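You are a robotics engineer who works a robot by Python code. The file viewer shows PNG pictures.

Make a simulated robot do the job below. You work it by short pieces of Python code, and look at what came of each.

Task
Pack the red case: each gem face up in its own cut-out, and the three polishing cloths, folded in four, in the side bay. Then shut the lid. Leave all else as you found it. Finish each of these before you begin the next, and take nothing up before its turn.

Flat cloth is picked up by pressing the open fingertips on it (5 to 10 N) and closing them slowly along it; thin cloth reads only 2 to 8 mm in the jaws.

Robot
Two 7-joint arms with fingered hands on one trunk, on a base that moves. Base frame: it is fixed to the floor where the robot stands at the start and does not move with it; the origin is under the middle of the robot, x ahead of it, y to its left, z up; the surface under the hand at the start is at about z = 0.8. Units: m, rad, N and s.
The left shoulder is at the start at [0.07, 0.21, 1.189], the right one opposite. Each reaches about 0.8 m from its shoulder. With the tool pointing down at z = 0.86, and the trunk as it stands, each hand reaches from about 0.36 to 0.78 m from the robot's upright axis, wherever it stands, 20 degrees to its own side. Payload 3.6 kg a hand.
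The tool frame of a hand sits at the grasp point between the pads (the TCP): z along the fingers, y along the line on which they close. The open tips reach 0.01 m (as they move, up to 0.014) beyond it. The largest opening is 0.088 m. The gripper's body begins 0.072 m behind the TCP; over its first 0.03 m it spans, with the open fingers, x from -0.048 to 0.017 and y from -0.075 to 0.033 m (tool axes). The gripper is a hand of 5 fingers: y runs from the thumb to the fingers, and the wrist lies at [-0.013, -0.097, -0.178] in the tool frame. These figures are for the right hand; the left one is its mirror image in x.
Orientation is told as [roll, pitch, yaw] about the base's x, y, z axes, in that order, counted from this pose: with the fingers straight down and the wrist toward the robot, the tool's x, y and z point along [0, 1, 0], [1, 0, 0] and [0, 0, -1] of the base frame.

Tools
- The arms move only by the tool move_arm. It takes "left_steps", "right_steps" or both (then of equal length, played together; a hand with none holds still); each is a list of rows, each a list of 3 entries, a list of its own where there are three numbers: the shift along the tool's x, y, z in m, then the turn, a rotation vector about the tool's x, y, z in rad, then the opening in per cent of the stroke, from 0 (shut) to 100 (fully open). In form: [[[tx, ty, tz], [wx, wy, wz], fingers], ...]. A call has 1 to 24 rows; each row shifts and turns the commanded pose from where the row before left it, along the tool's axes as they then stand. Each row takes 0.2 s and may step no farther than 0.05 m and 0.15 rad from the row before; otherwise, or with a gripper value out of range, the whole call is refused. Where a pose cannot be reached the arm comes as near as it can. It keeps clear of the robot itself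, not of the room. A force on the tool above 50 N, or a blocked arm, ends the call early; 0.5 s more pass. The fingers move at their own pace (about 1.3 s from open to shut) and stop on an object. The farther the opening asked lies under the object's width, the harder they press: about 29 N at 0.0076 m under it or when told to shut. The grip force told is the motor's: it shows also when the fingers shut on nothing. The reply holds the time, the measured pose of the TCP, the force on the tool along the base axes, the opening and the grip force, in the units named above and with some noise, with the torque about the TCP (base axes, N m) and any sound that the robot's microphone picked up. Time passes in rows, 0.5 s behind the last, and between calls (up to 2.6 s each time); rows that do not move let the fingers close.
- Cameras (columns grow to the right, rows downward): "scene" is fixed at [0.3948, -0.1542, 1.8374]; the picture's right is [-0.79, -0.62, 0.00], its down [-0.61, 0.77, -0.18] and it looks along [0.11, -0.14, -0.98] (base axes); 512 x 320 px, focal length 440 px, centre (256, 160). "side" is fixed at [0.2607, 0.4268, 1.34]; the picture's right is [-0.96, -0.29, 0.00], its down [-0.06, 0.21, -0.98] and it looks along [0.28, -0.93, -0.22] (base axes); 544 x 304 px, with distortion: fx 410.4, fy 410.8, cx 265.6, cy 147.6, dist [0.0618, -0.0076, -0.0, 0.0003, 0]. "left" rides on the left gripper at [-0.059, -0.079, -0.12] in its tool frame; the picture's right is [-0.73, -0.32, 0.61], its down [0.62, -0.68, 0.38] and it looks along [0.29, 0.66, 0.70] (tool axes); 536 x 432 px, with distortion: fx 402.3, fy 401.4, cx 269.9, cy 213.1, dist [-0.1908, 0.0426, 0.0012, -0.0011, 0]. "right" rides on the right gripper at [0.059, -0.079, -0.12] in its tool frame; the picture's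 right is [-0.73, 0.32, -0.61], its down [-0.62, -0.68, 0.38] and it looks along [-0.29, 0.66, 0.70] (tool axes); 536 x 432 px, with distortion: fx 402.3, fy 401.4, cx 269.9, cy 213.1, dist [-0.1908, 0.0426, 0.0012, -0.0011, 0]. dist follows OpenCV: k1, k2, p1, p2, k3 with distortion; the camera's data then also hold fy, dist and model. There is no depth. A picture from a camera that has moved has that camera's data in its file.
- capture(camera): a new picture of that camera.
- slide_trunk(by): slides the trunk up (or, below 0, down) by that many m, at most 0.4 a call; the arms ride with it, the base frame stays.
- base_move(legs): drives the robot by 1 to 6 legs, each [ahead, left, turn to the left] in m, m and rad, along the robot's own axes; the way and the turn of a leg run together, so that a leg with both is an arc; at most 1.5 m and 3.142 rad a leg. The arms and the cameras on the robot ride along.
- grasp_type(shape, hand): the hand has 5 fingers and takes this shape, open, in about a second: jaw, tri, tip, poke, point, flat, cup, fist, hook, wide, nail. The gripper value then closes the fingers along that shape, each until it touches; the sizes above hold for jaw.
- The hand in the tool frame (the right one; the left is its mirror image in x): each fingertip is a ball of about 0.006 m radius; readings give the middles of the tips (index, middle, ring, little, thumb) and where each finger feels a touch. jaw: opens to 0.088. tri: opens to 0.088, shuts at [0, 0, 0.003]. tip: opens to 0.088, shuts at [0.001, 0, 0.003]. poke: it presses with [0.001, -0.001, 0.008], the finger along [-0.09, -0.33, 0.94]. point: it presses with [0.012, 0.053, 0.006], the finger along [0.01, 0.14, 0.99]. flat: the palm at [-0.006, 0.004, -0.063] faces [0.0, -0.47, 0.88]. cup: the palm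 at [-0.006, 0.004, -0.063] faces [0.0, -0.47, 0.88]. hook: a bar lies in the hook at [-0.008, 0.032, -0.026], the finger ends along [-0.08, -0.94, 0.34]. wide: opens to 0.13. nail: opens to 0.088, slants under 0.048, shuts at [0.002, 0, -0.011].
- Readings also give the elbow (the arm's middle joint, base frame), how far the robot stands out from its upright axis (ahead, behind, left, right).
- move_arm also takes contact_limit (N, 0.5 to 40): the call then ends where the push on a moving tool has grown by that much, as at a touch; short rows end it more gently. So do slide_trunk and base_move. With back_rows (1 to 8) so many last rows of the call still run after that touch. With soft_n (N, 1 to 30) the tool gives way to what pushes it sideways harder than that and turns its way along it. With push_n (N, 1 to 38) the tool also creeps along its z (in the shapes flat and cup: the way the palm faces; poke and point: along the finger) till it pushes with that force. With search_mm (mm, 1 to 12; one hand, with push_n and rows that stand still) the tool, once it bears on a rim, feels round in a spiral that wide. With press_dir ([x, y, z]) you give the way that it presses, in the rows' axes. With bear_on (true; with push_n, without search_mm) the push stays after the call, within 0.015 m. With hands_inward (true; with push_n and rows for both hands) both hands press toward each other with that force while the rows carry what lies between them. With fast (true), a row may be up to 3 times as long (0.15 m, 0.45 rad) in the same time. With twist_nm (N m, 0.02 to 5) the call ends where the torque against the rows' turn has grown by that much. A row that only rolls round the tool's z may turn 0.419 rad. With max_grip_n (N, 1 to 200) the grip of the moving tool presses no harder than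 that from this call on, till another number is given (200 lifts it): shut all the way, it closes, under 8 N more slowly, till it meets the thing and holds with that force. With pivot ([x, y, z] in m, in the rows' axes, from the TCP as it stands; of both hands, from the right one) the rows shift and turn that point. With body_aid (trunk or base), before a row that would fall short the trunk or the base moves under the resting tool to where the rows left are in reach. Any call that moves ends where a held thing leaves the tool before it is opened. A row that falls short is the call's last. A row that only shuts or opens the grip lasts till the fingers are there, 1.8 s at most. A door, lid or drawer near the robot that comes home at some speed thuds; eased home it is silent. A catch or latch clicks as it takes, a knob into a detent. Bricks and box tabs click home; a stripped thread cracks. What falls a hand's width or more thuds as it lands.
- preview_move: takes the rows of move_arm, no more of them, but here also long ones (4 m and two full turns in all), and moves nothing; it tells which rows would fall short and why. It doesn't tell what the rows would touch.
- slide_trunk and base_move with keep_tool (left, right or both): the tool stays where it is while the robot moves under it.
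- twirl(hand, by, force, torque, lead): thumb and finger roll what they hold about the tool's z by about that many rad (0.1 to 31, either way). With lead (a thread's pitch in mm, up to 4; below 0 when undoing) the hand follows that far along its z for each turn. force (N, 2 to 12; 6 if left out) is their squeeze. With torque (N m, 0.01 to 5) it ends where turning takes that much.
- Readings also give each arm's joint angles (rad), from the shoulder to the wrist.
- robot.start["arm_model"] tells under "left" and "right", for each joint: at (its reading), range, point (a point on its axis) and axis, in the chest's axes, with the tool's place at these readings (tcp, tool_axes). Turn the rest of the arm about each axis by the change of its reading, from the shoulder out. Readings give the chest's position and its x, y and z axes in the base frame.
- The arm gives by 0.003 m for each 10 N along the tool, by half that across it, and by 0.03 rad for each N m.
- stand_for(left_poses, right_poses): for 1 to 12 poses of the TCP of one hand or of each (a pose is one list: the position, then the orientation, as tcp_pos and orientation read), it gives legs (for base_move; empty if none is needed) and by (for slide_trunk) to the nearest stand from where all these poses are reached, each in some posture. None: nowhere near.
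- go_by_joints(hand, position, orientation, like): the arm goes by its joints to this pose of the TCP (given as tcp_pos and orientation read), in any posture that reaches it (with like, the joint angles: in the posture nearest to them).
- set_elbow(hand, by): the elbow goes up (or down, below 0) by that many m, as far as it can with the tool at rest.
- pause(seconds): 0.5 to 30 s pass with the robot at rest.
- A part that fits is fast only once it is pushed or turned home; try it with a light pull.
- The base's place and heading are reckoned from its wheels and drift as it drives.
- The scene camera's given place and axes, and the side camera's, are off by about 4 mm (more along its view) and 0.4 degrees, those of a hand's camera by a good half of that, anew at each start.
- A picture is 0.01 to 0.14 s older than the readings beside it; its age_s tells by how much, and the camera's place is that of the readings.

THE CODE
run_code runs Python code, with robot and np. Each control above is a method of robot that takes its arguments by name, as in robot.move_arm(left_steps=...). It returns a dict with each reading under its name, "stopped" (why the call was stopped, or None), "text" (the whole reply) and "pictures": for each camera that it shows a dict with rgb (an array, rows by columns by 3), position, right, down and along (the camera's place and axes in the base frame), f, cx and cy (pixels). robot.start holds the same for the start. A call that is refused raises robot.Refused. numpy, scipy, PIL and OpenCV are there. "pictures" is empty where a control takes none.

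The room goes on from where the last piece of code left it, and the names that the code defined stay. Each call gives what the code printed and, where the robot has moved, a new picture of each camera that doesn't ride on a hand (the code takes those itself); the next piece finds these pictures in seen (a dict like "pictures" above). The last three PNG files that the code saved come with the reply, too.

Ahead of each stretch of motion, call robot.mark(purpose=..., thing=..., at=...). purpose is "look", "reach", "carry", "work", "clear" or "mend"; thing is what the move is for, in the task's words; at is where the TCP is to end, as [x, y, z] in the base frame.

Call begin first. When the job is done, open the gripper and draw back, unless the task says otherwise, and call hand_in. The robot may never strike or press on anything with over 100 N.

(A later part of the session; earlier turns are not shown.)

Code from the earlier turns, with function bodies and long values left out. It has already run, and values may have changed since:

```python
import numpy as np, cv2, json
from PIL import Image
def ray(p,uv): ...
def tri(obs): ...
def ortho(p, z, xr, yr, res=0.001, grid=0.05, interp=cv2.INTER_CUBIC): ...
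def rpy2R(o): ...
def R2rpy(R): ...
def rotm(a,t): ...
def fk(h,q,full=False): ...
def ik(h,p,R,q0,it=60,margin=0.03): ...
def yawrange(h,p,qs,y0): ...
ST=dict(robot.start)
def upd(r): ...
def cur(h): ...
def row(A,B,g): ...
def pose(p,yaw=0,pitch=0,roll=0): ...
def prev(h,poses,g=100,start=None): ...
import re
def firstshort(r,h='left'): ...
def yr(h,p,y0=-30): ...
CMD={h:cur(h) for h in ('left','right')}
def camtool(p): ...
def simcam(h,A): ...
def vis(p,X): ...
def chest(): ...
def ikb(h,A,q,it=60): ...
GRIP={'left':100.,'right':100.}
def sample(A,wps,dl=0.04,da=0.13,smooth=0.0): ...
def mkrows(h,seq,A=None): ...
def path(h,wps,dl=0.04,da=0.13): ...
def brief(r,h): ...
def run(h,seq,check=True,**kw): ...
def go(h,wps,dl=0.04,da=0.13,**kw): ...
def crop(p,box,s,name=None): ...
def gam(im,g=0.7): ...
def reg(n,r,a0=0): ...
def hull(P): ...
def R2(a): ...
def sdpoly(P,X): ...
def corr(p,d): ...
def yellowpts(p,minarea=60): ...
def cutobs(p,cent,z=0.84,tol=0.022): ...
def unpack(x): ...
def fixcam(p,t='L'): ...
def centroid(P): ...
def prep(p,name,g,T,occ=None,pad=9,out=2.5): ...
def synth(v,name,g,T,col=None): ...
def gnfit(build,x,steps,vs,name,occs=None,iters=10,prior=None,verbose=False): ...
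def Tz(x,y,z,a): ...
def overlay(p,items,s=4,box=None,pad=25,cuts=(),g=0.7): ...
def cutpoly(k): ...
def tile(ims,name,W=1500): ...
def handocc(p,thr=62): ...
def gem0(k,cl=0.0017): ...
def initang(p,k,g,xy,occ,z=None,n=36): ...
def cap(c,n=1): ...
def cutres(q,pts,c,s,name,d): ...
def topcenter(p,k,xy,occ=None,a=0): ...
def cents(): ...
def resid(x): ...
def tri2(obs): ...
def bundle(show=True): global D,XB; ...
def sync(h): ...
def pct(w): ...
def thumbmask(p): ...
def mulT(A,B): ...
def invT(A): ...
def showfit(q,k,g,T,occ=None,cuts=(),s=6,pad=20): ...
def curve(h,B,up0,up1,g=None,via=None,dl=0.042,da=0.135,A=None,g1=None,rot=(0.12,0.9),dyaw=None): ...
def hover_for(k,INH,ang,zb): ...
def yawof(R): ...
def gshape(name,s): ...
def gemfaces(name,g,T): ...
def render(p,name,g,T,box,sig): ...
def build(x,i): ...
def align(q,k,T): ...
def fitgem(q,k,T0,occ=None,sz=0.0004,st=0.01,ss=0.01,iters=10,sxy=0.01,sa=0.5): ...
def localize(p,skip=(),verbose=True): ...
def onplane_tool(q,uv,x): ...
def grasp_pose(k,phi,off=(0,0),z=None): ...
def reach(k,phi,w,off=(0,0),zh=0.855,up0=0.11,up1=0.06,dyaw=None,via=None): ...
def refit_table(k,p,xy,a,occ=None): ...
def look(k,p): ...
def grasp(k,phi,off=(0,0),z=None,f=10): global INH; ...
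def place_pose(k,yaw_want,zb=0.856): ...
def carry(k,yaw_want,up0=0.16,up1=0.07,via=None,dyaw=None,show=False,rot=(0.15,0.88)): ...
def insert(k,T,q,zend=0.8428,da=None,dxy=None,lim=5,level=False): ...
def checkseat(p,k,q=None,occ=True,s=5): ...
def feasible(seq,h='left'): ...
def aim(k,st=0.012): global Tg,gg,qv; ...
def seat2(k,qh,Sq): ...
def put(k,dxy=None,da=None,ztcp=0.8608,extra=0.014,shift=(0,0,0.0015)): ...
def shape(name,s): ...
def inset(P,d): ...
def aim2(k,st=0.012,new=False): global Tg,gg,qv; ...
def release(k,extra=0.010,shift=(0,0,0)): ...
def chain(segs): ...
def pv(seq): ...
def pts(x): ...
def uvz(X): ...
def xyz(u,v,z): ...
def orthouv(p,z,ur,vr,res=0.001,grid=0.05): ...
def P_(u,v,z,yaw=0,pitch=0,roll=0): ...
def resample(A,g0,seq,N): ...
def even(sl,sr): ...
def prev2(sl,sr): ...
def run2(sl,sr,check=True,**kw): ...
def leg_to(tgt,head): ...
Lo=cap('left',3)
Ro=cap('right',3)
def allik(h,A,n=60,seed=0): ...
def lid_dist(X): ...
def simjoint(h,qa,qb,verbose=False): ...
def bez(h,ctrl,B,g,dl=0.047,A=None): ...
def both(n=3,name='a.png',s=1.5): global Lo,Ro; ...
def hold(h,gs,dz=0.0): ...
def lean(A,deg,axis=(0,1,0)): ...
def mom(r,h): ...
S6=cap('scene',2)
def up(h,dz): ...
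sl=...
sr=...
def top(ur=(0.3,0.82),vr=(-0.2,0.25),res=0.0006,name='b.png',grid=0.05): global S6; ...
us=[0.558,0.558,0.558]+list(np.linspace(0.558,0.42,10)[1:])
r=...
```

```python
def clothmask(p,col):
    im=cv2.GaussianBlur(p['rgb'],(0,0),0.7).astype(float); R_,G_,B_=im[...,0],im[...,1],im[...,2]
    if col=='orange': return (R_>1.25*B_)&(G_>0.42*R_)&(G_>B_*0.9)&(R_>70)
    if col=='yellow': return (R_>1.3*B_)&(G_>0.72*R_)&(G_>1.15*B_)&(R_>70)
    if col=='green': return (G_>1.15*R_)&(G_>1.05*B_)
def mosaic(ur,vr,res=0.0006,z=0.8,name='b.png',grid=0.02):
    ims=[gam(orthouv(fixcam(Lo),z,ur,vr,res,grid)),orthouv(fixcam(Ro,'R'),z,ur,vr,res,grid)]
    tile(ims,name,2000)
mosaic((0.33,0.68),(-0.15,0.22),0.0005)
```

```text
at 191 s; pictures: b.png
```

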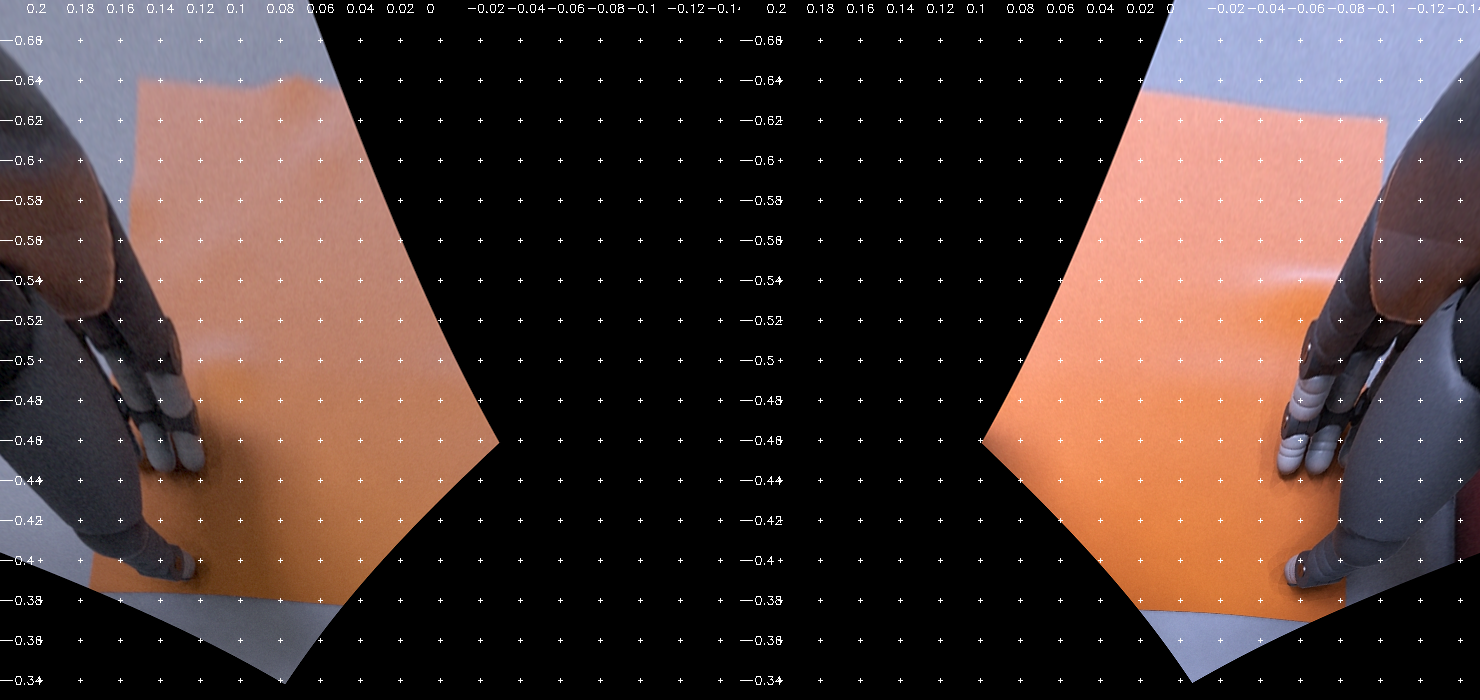

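```python
robot.mark(purpose='work',thing='orange polishing cloth',at=[float(v) for v in xyz(0.5105,0.13,0.81)])
sync('left'); sync('right')
Al,Ar=P_(0.5105,0.130,0.8118,-4.5,-0.5),P_(0.498,-0.061,0.8118,-4.5,-0.5)
r=run2(curve('left',Al,0.04,0.04,g=50),curve('right',Ar,0.04,0.04,g=50))
sync('left'); sync('right')
r=run2(hold('left',[50]*4),hold('right',[50]*4),push_n=4,check=False); print(mom(r,'left'),mom(r,'right'))
r=run2(hold('left',[0]*2),hold('right',[0]*2),max_grip_n=15,check=False)
print(r['left_fingertips'],r['right_fingertips'])
both(1); top()
```

```text
left uvz [0.509  0.1296 0.8107] err [-1.4 -0.6 -1.1] rpy [ 0.3 -0.5  2. ] F [-0.9, -1.1, 1.3] w 0.0443 gf 0.1 elbow [0.327 0.377 1.15 ] touch None
right uvz [ 0.4969 -0.0608  0.8108] err [-1.1  0.  -1. ] rpy [ 0.2 -0.6  1.8] F [-0.3, -0.9, 0.2] w 0.0443 gf 0.1 elbow [ 0.322 -0.31   1.13 ] touch None
t 192.4 stop None ['stands out: [0.58, 0.27, 0.42, 0.41]']
left uvz [0.5094 0.1302 0.8105] err [ 0.3  0.6 -0.2] rpy [ 0.3 -0.5  2.1] F [-1.4, -1.5, 5.0] w 0.0443 gf 0.0 elbow [0.327 0.377 1.15 ] touch None
right uvz [ 0.4973 -0.061   0.8105] err [ 0.4 -0.1 -0.3] rpy [ 0.3 -0.6  1.8] F [-0.1, -0.7, 4.5] w 0.0439 gf 0.0 elbow [ 0.322 -0.31   1.13 ] touch None
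t 193.3 stop None ['stands out: [0.58, 0.27, 0.42, 0.41]']
[ 0.14  0.19 -0.23] [ 0.07  0.16 -0.07]
left uvz [0.5092 0.1301 0.8108] err [-0.2 -0.1  0.3] rpy [ 0.3 -0.3  2.1] F [-1.7, -1.1, 6.0] w 0.0221 gf 0.1 elbow [0.328 0.376 1.15 ] touch None
right uvz [ 0.4972 -0.0606  0.8108] err [-0.1  0.4  0.3] rpy [ 0.3 -0.5  1.9] F [-0.9, -0.4, 6.4] w 0.0223 gf 0.0 elbow [ 0.323 -0.31   1.13 ] touch None
t 194.4 stop None ['stands out: [0.57, 0.27, 0.42, 0.41]']
[[-0.0046, 0.0146, 0.003], [0.0085, 0.0147, 0.0026], [0.0229, 0.0125, 0.001], [0.0363, 0.0143, -0.0095], [0.0008, -0.0215, 0.003]] [[0.0055, 0.015, 0.0039], [-0.0088, 0.0138, 0.003], [-0.023, 0.011, 0.0007], [-0.0357, 0.0137, -0.0098], [-0.0002, -0.0225, 0.0027]]
at 196 s; pictures: scene, side, a.png, b.png
```

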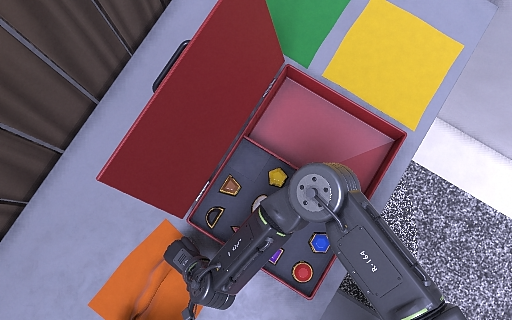

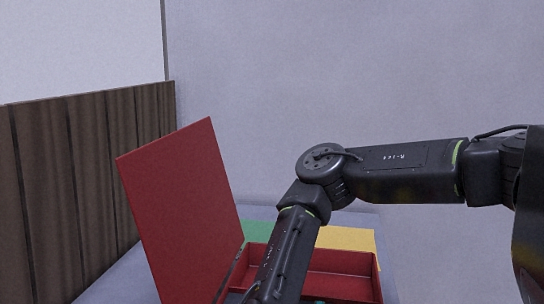

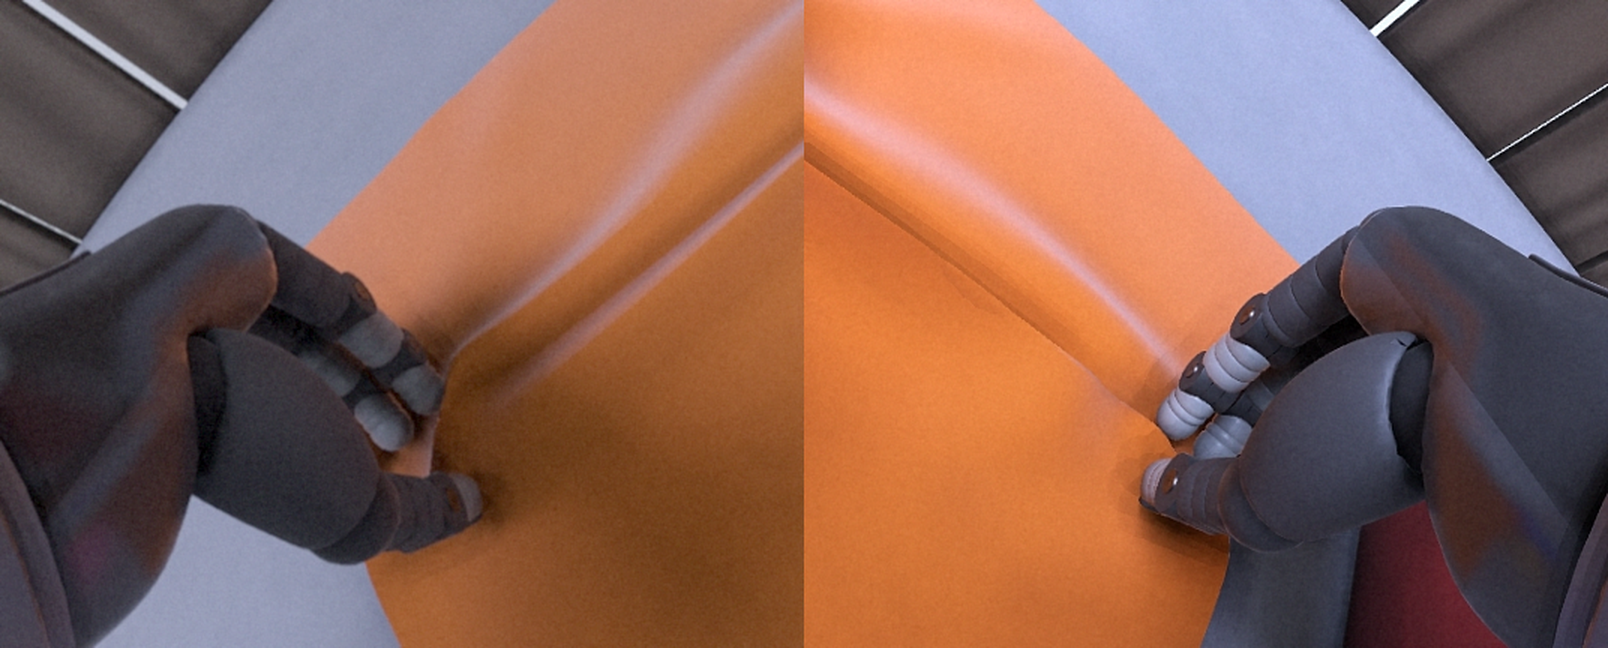

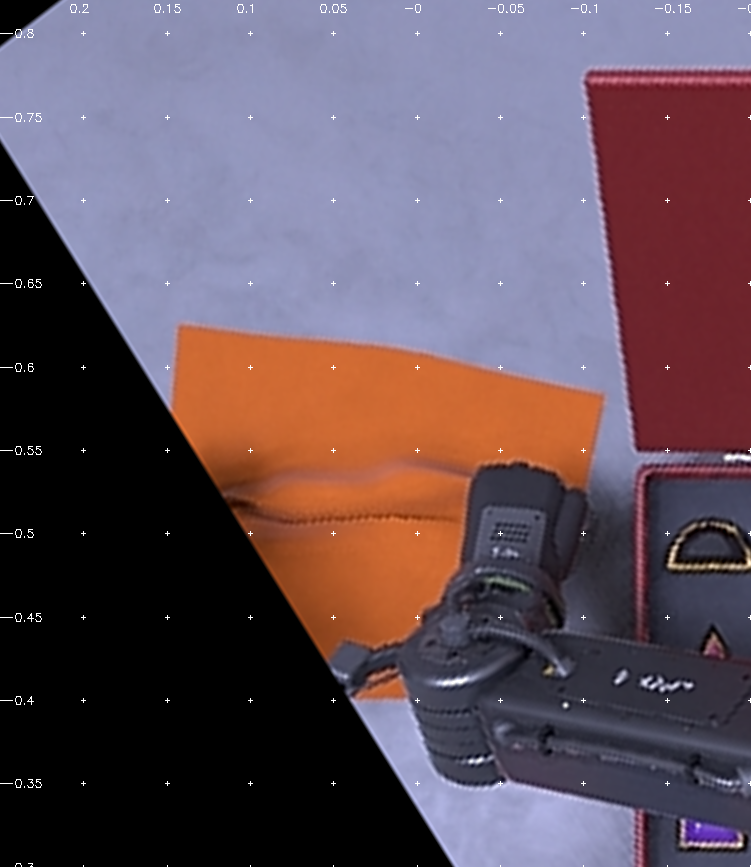

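```python
r=upd(robot.pause(seconds=0.5)); print('\n'.join(l for l in r['text'].split('\n') if re.search('force|width|finger|touch|pos',l)))
both(1)
Image.fromarray(np.hstack([gam(crop(Lo,(200,200,380,380),4),0.6),crop(Ro,(160,200,340,380),4)])).save('b.png')
```

```text
left_tcp_pos: [0.4914, 0.1863, 0.811]
left_force: [-0.9, -0.8, 5.0]
left_mean force: [-0.93, -0.66, 5.21]
left_grip_width: 0.0
left_gripper_force: 15.3
left_fingertips: [[-0.0039, 0.0034, 0.0044], [0.0093, 0.0011, 0.0047], [0.0242, -0.0007, -0.0007], [0.0355, -0.0003, -0.01], [-0.0001, -0.0078, 0.0031]]
right_tcp_pos: [0.5013, -0.0048, 0.8104]
right_force: [-0.1, -0.2, 4.5]
right_mean force: [0.08, -0.18, 4.23]
right_grip_width: 0.0
right_gripper_force: 15.4
right_fingertips: [[0.002, 0.002, 0.0034], [-0.0092, -0.0035, 0.003], [-0.0231, -0.0005, -0.0002], [-0.0352, -0.0004, -0.0102], [-0.0013, -0.0029, 0.0017]]
chest position: [-0.0208, 0.0309, 1.1916]
at 197 s; pictures: scene, side, a.png, b.png
```

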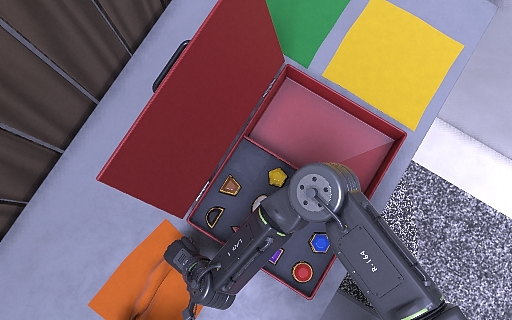

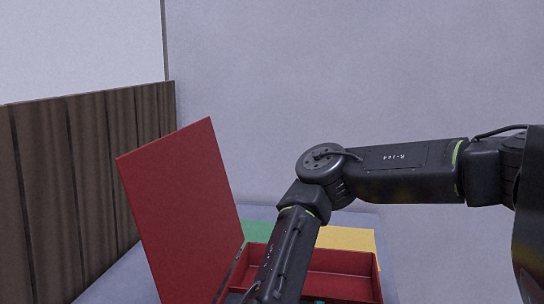

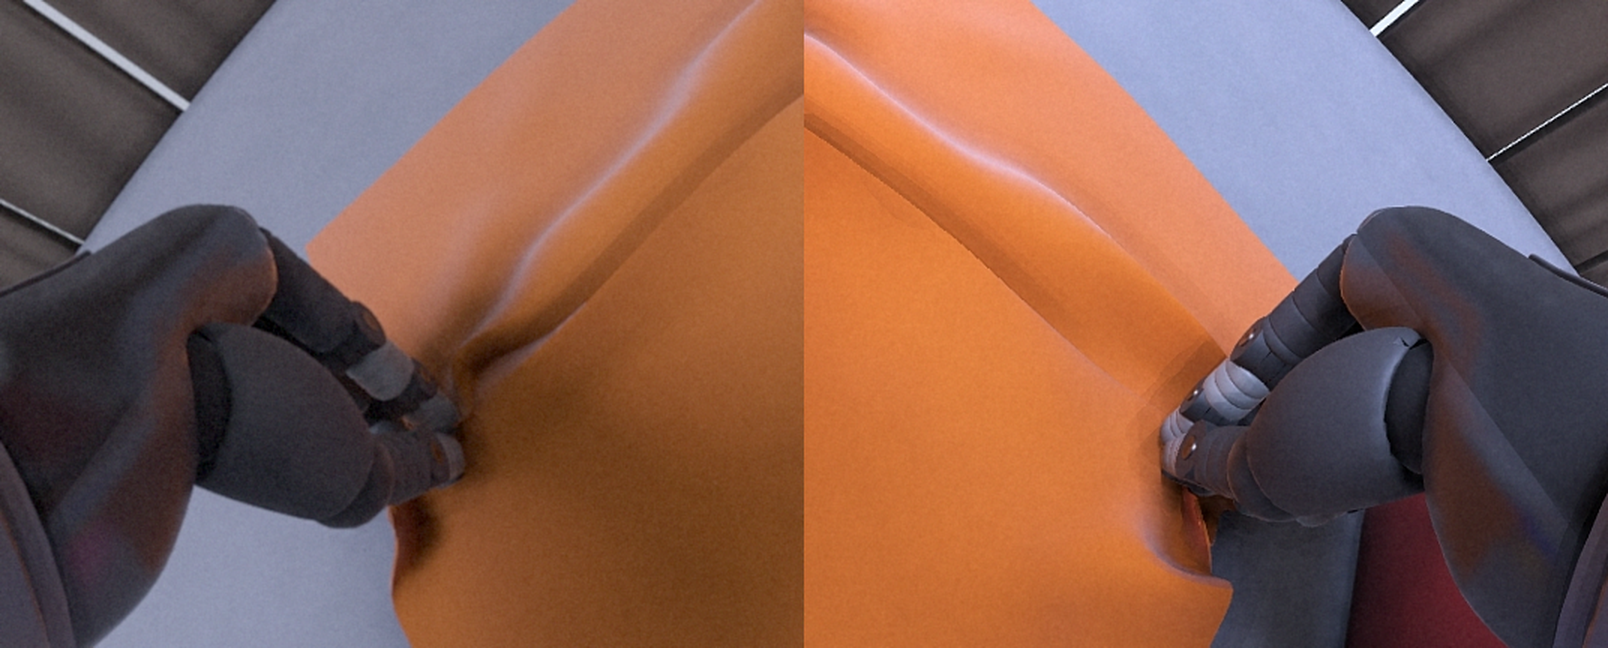

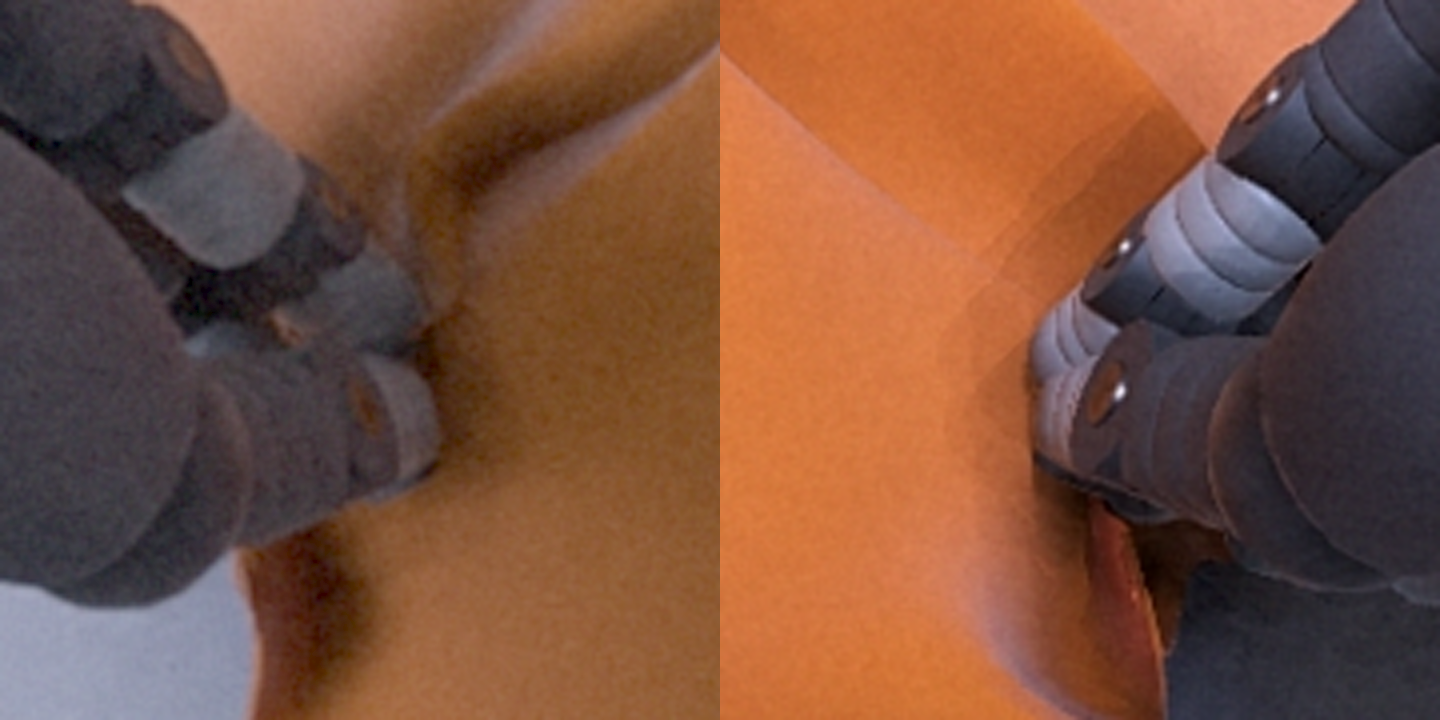

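```python
sync('left'); sync('right')
r=run2([(up('left',z),0) for z in (0.006,0.016,0.03)],[(up('right',z),0) for z in (0.006,0.016,0.03)],check=False)
print(r['left_fingertips'],r['right_fingertips'])
both(1); top()
```

```text
left uvz [0.5091 0.1302 0.839 ] err [ 0.  -0.2 -2. ] rpy [ 0.3 -0.5  2. ] F [-0.2, -1.2, -0.7] w 0.0 gf 15.0 elbow [0.325 0.385 1.166] touch None
right uvz [ 0.4974 -0.0608  0.8385] err [-0.2 -0.2 -1.9] rpy [ 0.2 -0.6  1.8] F [-0.4, -0.4, -0.4] w 0.0 gf 15.1 elbow [ 0.322 -0.318  1.144] touch None
t 198.0 stop None ['stands out: [0.56, 0.27, 0.43, 0.42]']
[[-0.0042, 0.0038, 0.0036], [0.0093, 0.0011, 0.0047], [0.0242, -0.0007, -0.0007], [0.0355, -0.0003, -0.01], [-0.0011, -0.005, 0.002]] [[0.0063, 0.0041, 0.0032], [-0.009, -0.001, 0.0021], [-0.0223, 0.0023, 0.0004], [-0.0344, 0.0031, -0.0105], [-0.0001, -0.0016, 0.0029]]
at 201 s; pictures: scene, side, a.png, b.png
```

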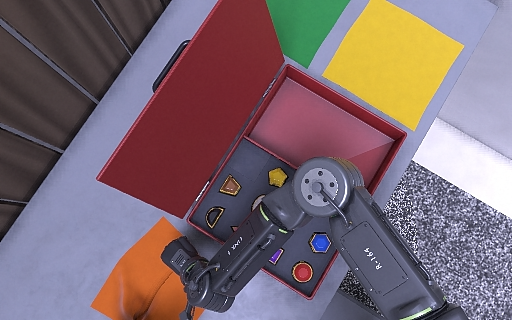

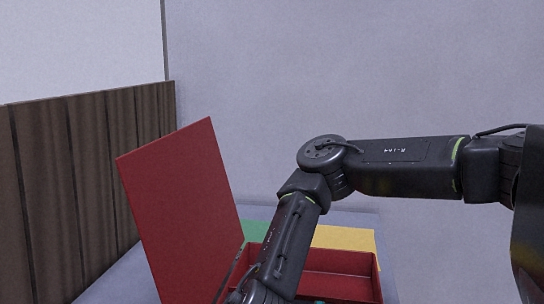

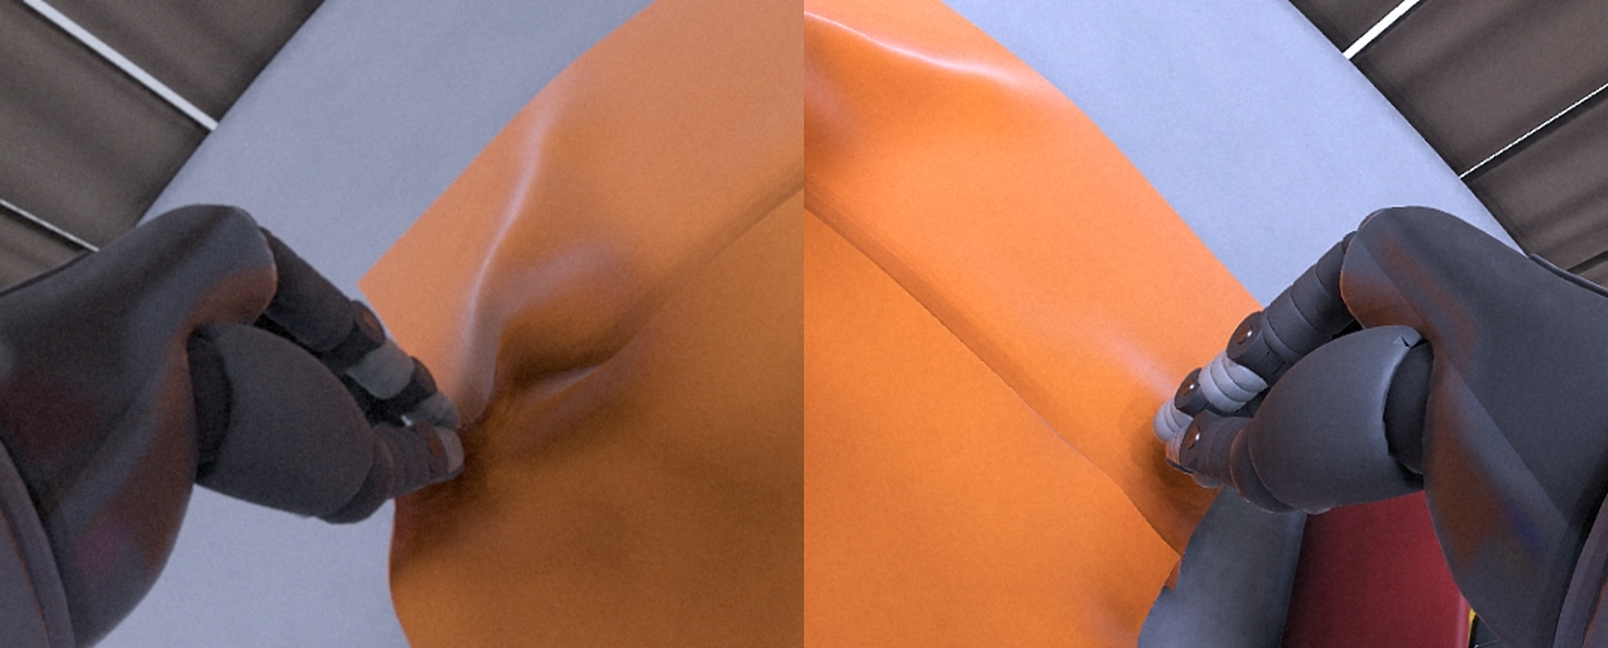

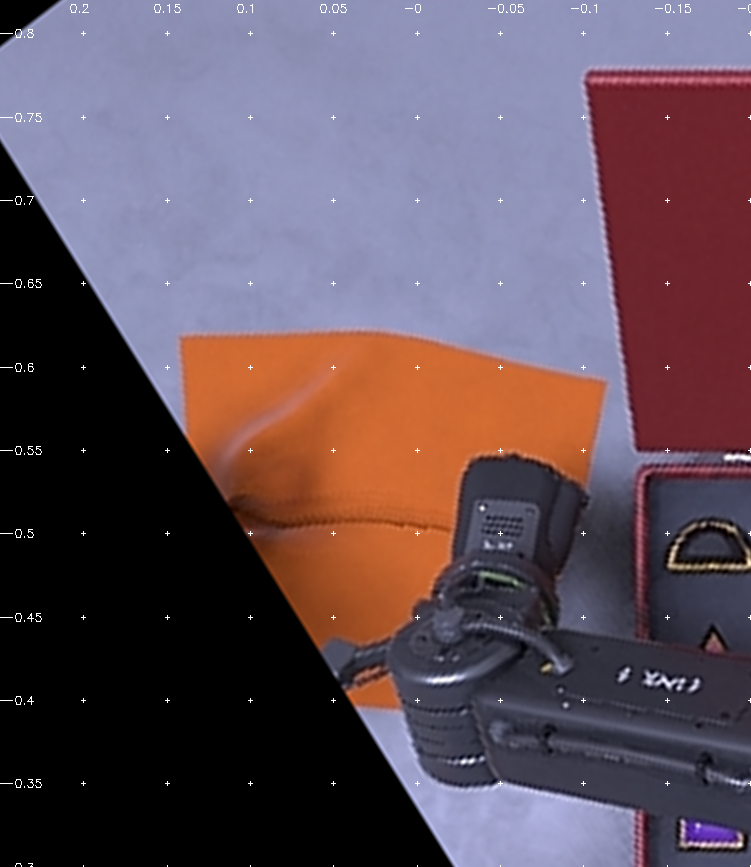

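```python
import inspect
both(3)
top((0.3,0.75),(-0.25,0.3),0.0008)
print(ST.keys() if isinstance(ST,dict) else ST)
```

```text
dict_keys(['stopped', 'text', 'time', 'left_tcp_pos', 'left_orientation', 'left_force', 'left_moment', 'left_grip_width', 'left_gripper_force', 'left_shape', 'left_fingertips', 'left_joint angles', 'left_elbow', 'right_tcp_pos', 'right_orientation', 'right_force', 'right_moment', 'right_grip_width', 'right_gripper_force', 'right_shape', 'right_fingertips', 'right_joint angles', 'right_elbow', 'trunk travel left (down, up)', 'robot x, y, heading', 'stands out', 'chest position', 'chest axes', 'pictures', 'arm_model', 'taken', "left joints allow a turn about the tool's z of", 'left_mean force', 'left_touch', 'right_mean force', 'stopped in row 5 (left hand)', "right joints allow a turn about the tool's z of", 'stopped in row 2 (left hand)', 'stopped in row 7 (right hand)', 'stopped in row 4 (left hand)'])
at 206 s; pictures: a.png, b.png
```

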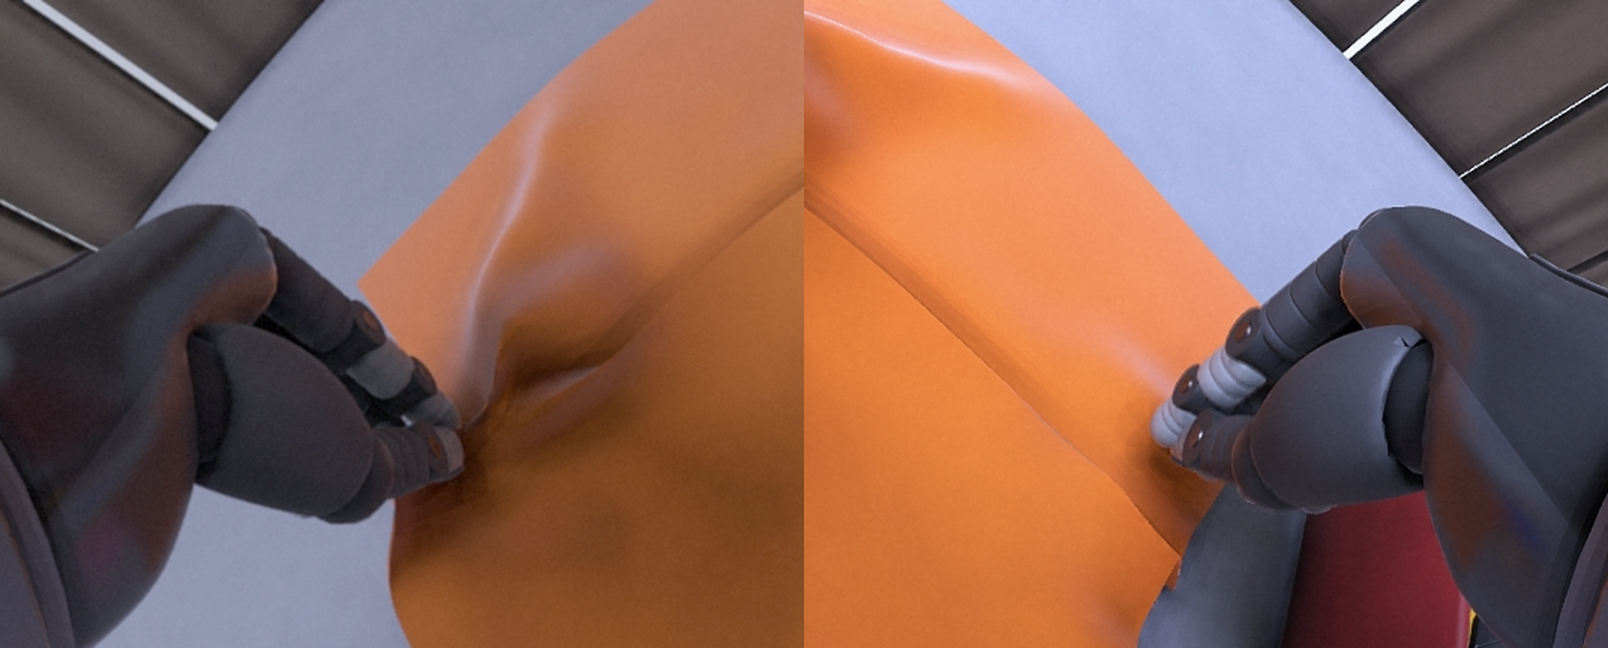

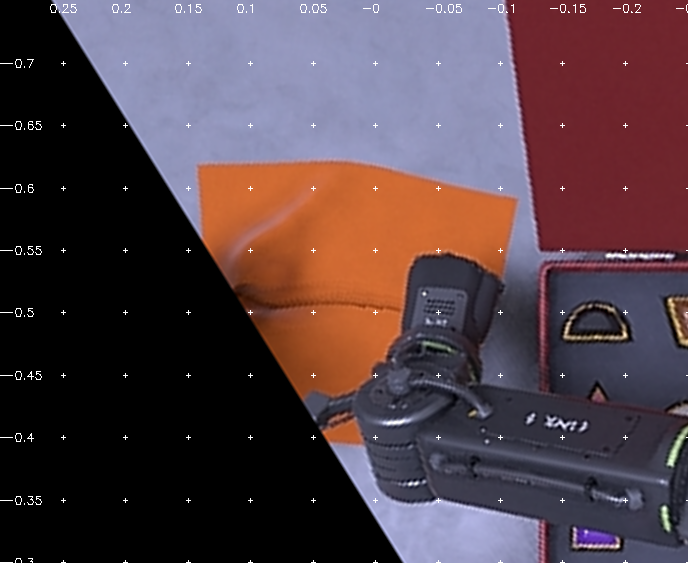

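```python
mosaic((0.36,0.68),(-0.16,0.2),0.0005,z=0.803)
s=cap('side',3)
from PIL import Image
Image.fromarray(np.clip(s['rgb'],0,255).astype(np.uint8)).resize((1632,912),Image.LANCZOS).save('a.png')
print(ST['left_fingertips'],ST['right_fingertips'],ST['left_grip_width'],ST['right_grip_width'],ST['left_gripper_force'],ST['right_gripper_force'])
print(ST['text'][:1500])
```

```text
[[-0.0042, 0.0038, 0.0036], [0.0093, 0.0011, 0.0047], [0.0242, -0.0007, -0.0007], [0.0355, -0.0003, -0.01], [-0.0011, -0.005, 0.002]] [[0.0063, 0.0041, 0.0032], [-0.009, -0.001, 0.0021], [-0.0223, 0.0023, 0.0004], [-0.0344, 0.0031, -0.0105], [-0.0001, -0.0016, 0.0029]] 0.0 0.0 15.0 15.1
time: 0.0
left_tcp_pos: [0.4864, -0.0268, 1.2525]
left_orientation: [0.002, 0.0, 0.0]
left_force: [0.0, 0.0, 0.0]
left_moment: [0.0, 0.0, 0.0]
left_grip_width: 0.0877
left_gripper_force: 0.2
left_shape: jaw
left_fingertips: [[-0.0054, 0.049, 0.0023], [0.0091, 0.049, 0.0032], [0.0234, 0.0496, 0.0005], [0.0365, 0.0483, -0.0161], [-0.0001, -0.0498, 0.0005]]
left_joint angles: [2.375, 0.253, -1.77, 1.609, 1.719, -1.408, 1.328]
left_elbow: [0.285, 0.26, 1.404]
right_tcp_pos: [0.3532, -0.3803, 1.2334]
right_orientation: [0.0, 0.0, 0.002]
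right_force: [0.0, 0.0, 0.0]
right_moment: [0.0, 0.0, 0.0]
right_grip_width: 0.0877
right_gripper_force: 0.1
right_shape: jaw
right_fingertips: [[0.0056, 0.0488, 0.0019], [-0.009, 0.05, 0.0032], [-0.023, 0.0499, -0.0001], [-0.0364, 0.0477, -0.0162], [0.0005, -0.0495, 0.0009]]
right_joint angles: [0.815, 1.918, -0.161, 2.133, -1.269, 1.408, -2.663]
right_elbow: [0.017, -0.5, 1.279]
trunk travel left (down, up): [-0.725, 0.215]
robot x, y, heading: [0.0011, -0.0014, -0.003]
stands out: [0.55, 0.27, 0.32, 0.58]
chest position: [0.0011, -0.0009, 1.1913]
chest axes: [[1.0, 0.0, -0.001], [0.0, 1.0, 0.0008], [0.001, -0.0008, 1.0]]
at 209 s; pictures: b.png, a.png
```

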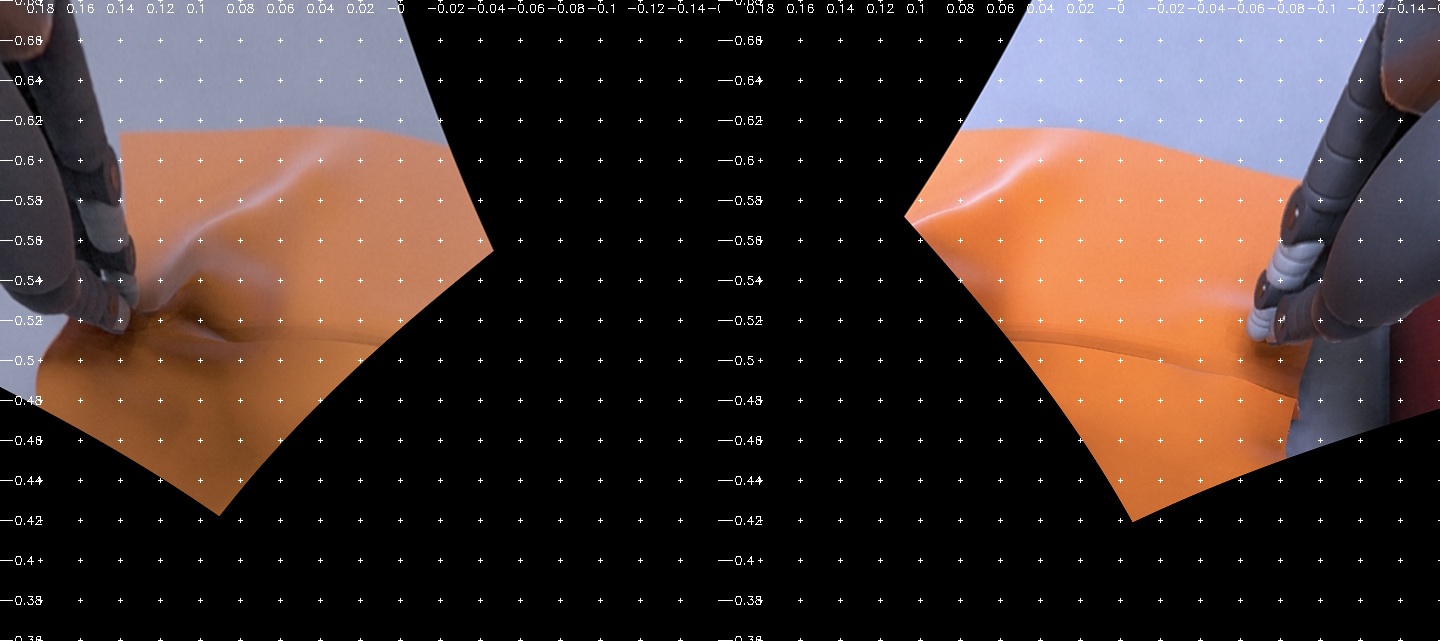

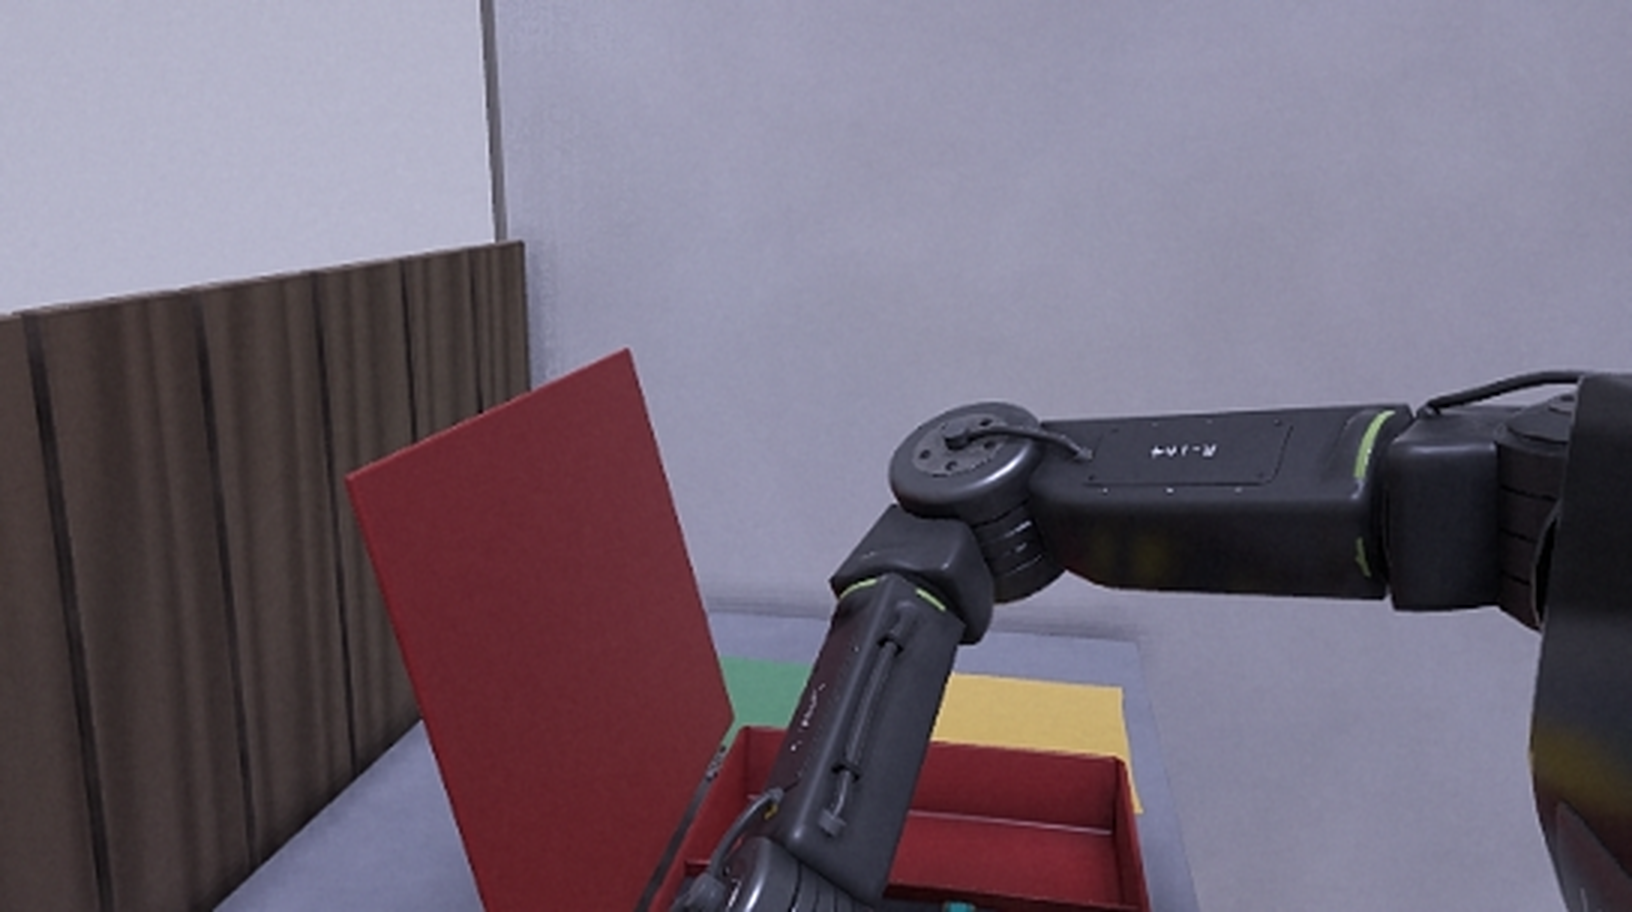

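```python
print(uvz(cur('right')[0]) if isinstance(cur('right'),tuple) else cur('right'))
B=P_(0.565,-0.066,0.8135,yaw=-4.5,pitch=-0.5)
robot.mark(purpose='mend',thing='orange polishing cloth',at=list(map(float,xyz(0.625,-0.062,0.811))))
seq=curve('right',B,0.0,0.02,g=30)
print(len(seq),[ (np.round(uvz(s[0][0]),3) if isinstance(s[0],tuple) else s[0].shape, s[1]) for s in seq])
```

```text
[ 0.4974 -0.0608  0.8385]
3 [(array([ 0.519, -0.062,  0.837]), 30), (array([ 0.551, -0.065,  0.828]), 30), (array([ 0.565, -0.066,  0.814]), 30)]
at 209 s; pictures: none, as the robot has not moved
```

```python
r=run('right',seq)
print(r['stopped'],uvz(r['right_tcp_pos']),r['right_force'],r['right_fingertips'])
r=robot.move_arm(right_steps=[[[0,0,0],[0,0,0],30]]*3,push_n=3); upd(r); sync('right')
print(r['stopped'],uvz(r['right_tcp_pos']),r['right_force'])
r=robot.move_arm(right_steps=[[[0.001,0.0135,0],[0,0,0],30]]*4,push_n=3); upd(r); sync('right')
print(r['stopped'],uvz(r['right_tcp_pos']),r['right_force'])
mosaic((0.36,0.72),(-0.16,0.2),0.0005,z=0.803)
top((0.3,0.75),(-0.25,0.3),0.0008,name='a.png')
```

```text
right t 212.4 pos [ 0.5684 -0.0026  0.8117] rpy [-0.2 -0.6  2.3] err mm [-0.4  0.  -1.8] deg [-0.2 -0.1  0.4] F [-0.3, -0.6, -0.2] w 0.0275 gf 0.1 stop None
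    ["right joints allow a turn about the tool's z of: [1.396, -0.698]"]
None [ 0.5646 -0.0659  0.8117] [-0.3, -0.6, -0.2] [[0.0047, 0.0195, 0.0038], [-0.0092, 0.0187, 0.0026], [-0.0225, 0.0193, 0.0002], [-0.0361, 0.0215, -0.0106], [0.0001, -0.0203, 0.0014]]
None [ 0.5651 -0.0661  0.8104] [-0.9, -0.2, 4.7]
None [ 0.6188 -0.0662  0.8106] [-1.1, -0.6, 0.2]
at 215 s; pictures: scene, side, b.png, a.png
```

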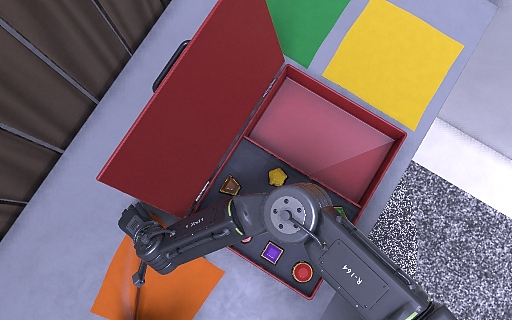

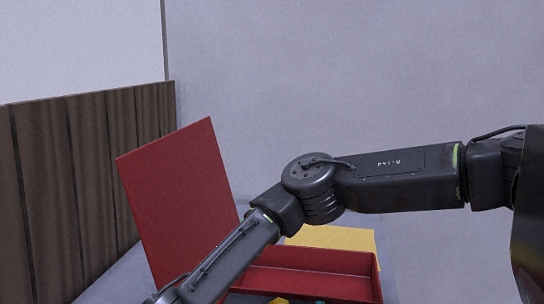

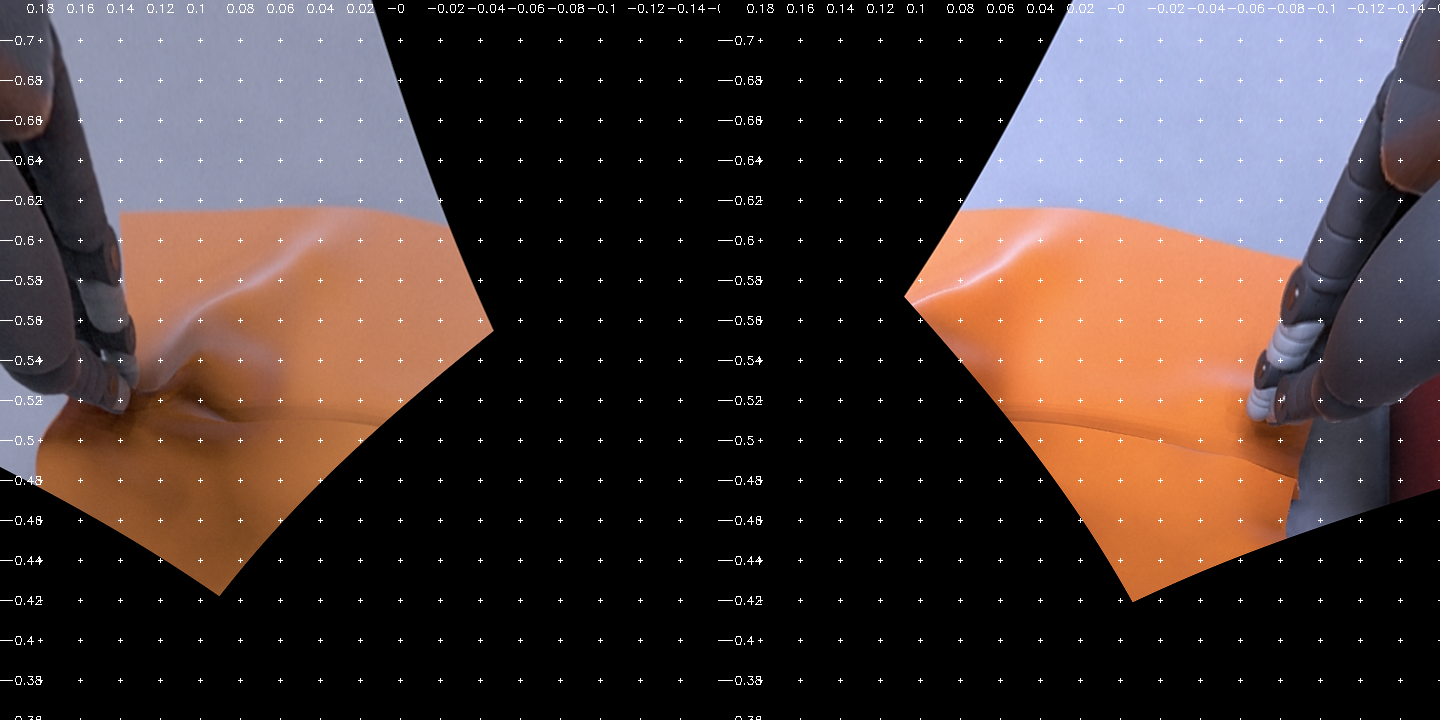

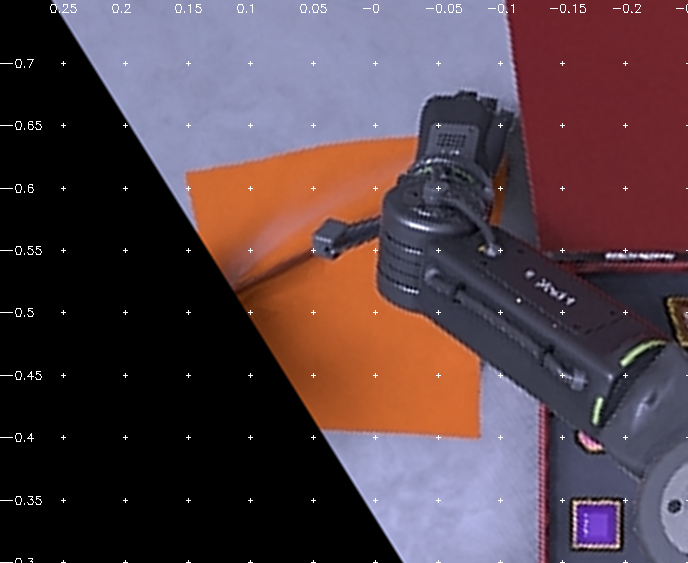

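```python
both(3)
mosaic((0.36,0.72),(-0.16,0.2),0.0005,z=0.802)
print(uvz(ST['right_elbow']), ST['right_joint angles'])
```

```text
[ 0.3412 -0.2596  1.124 ] [1.382, 0.353, -1.962, 1.241, 0.791, -0.85, 1.442]
at 215 s; pictures: a.png, b.png
```

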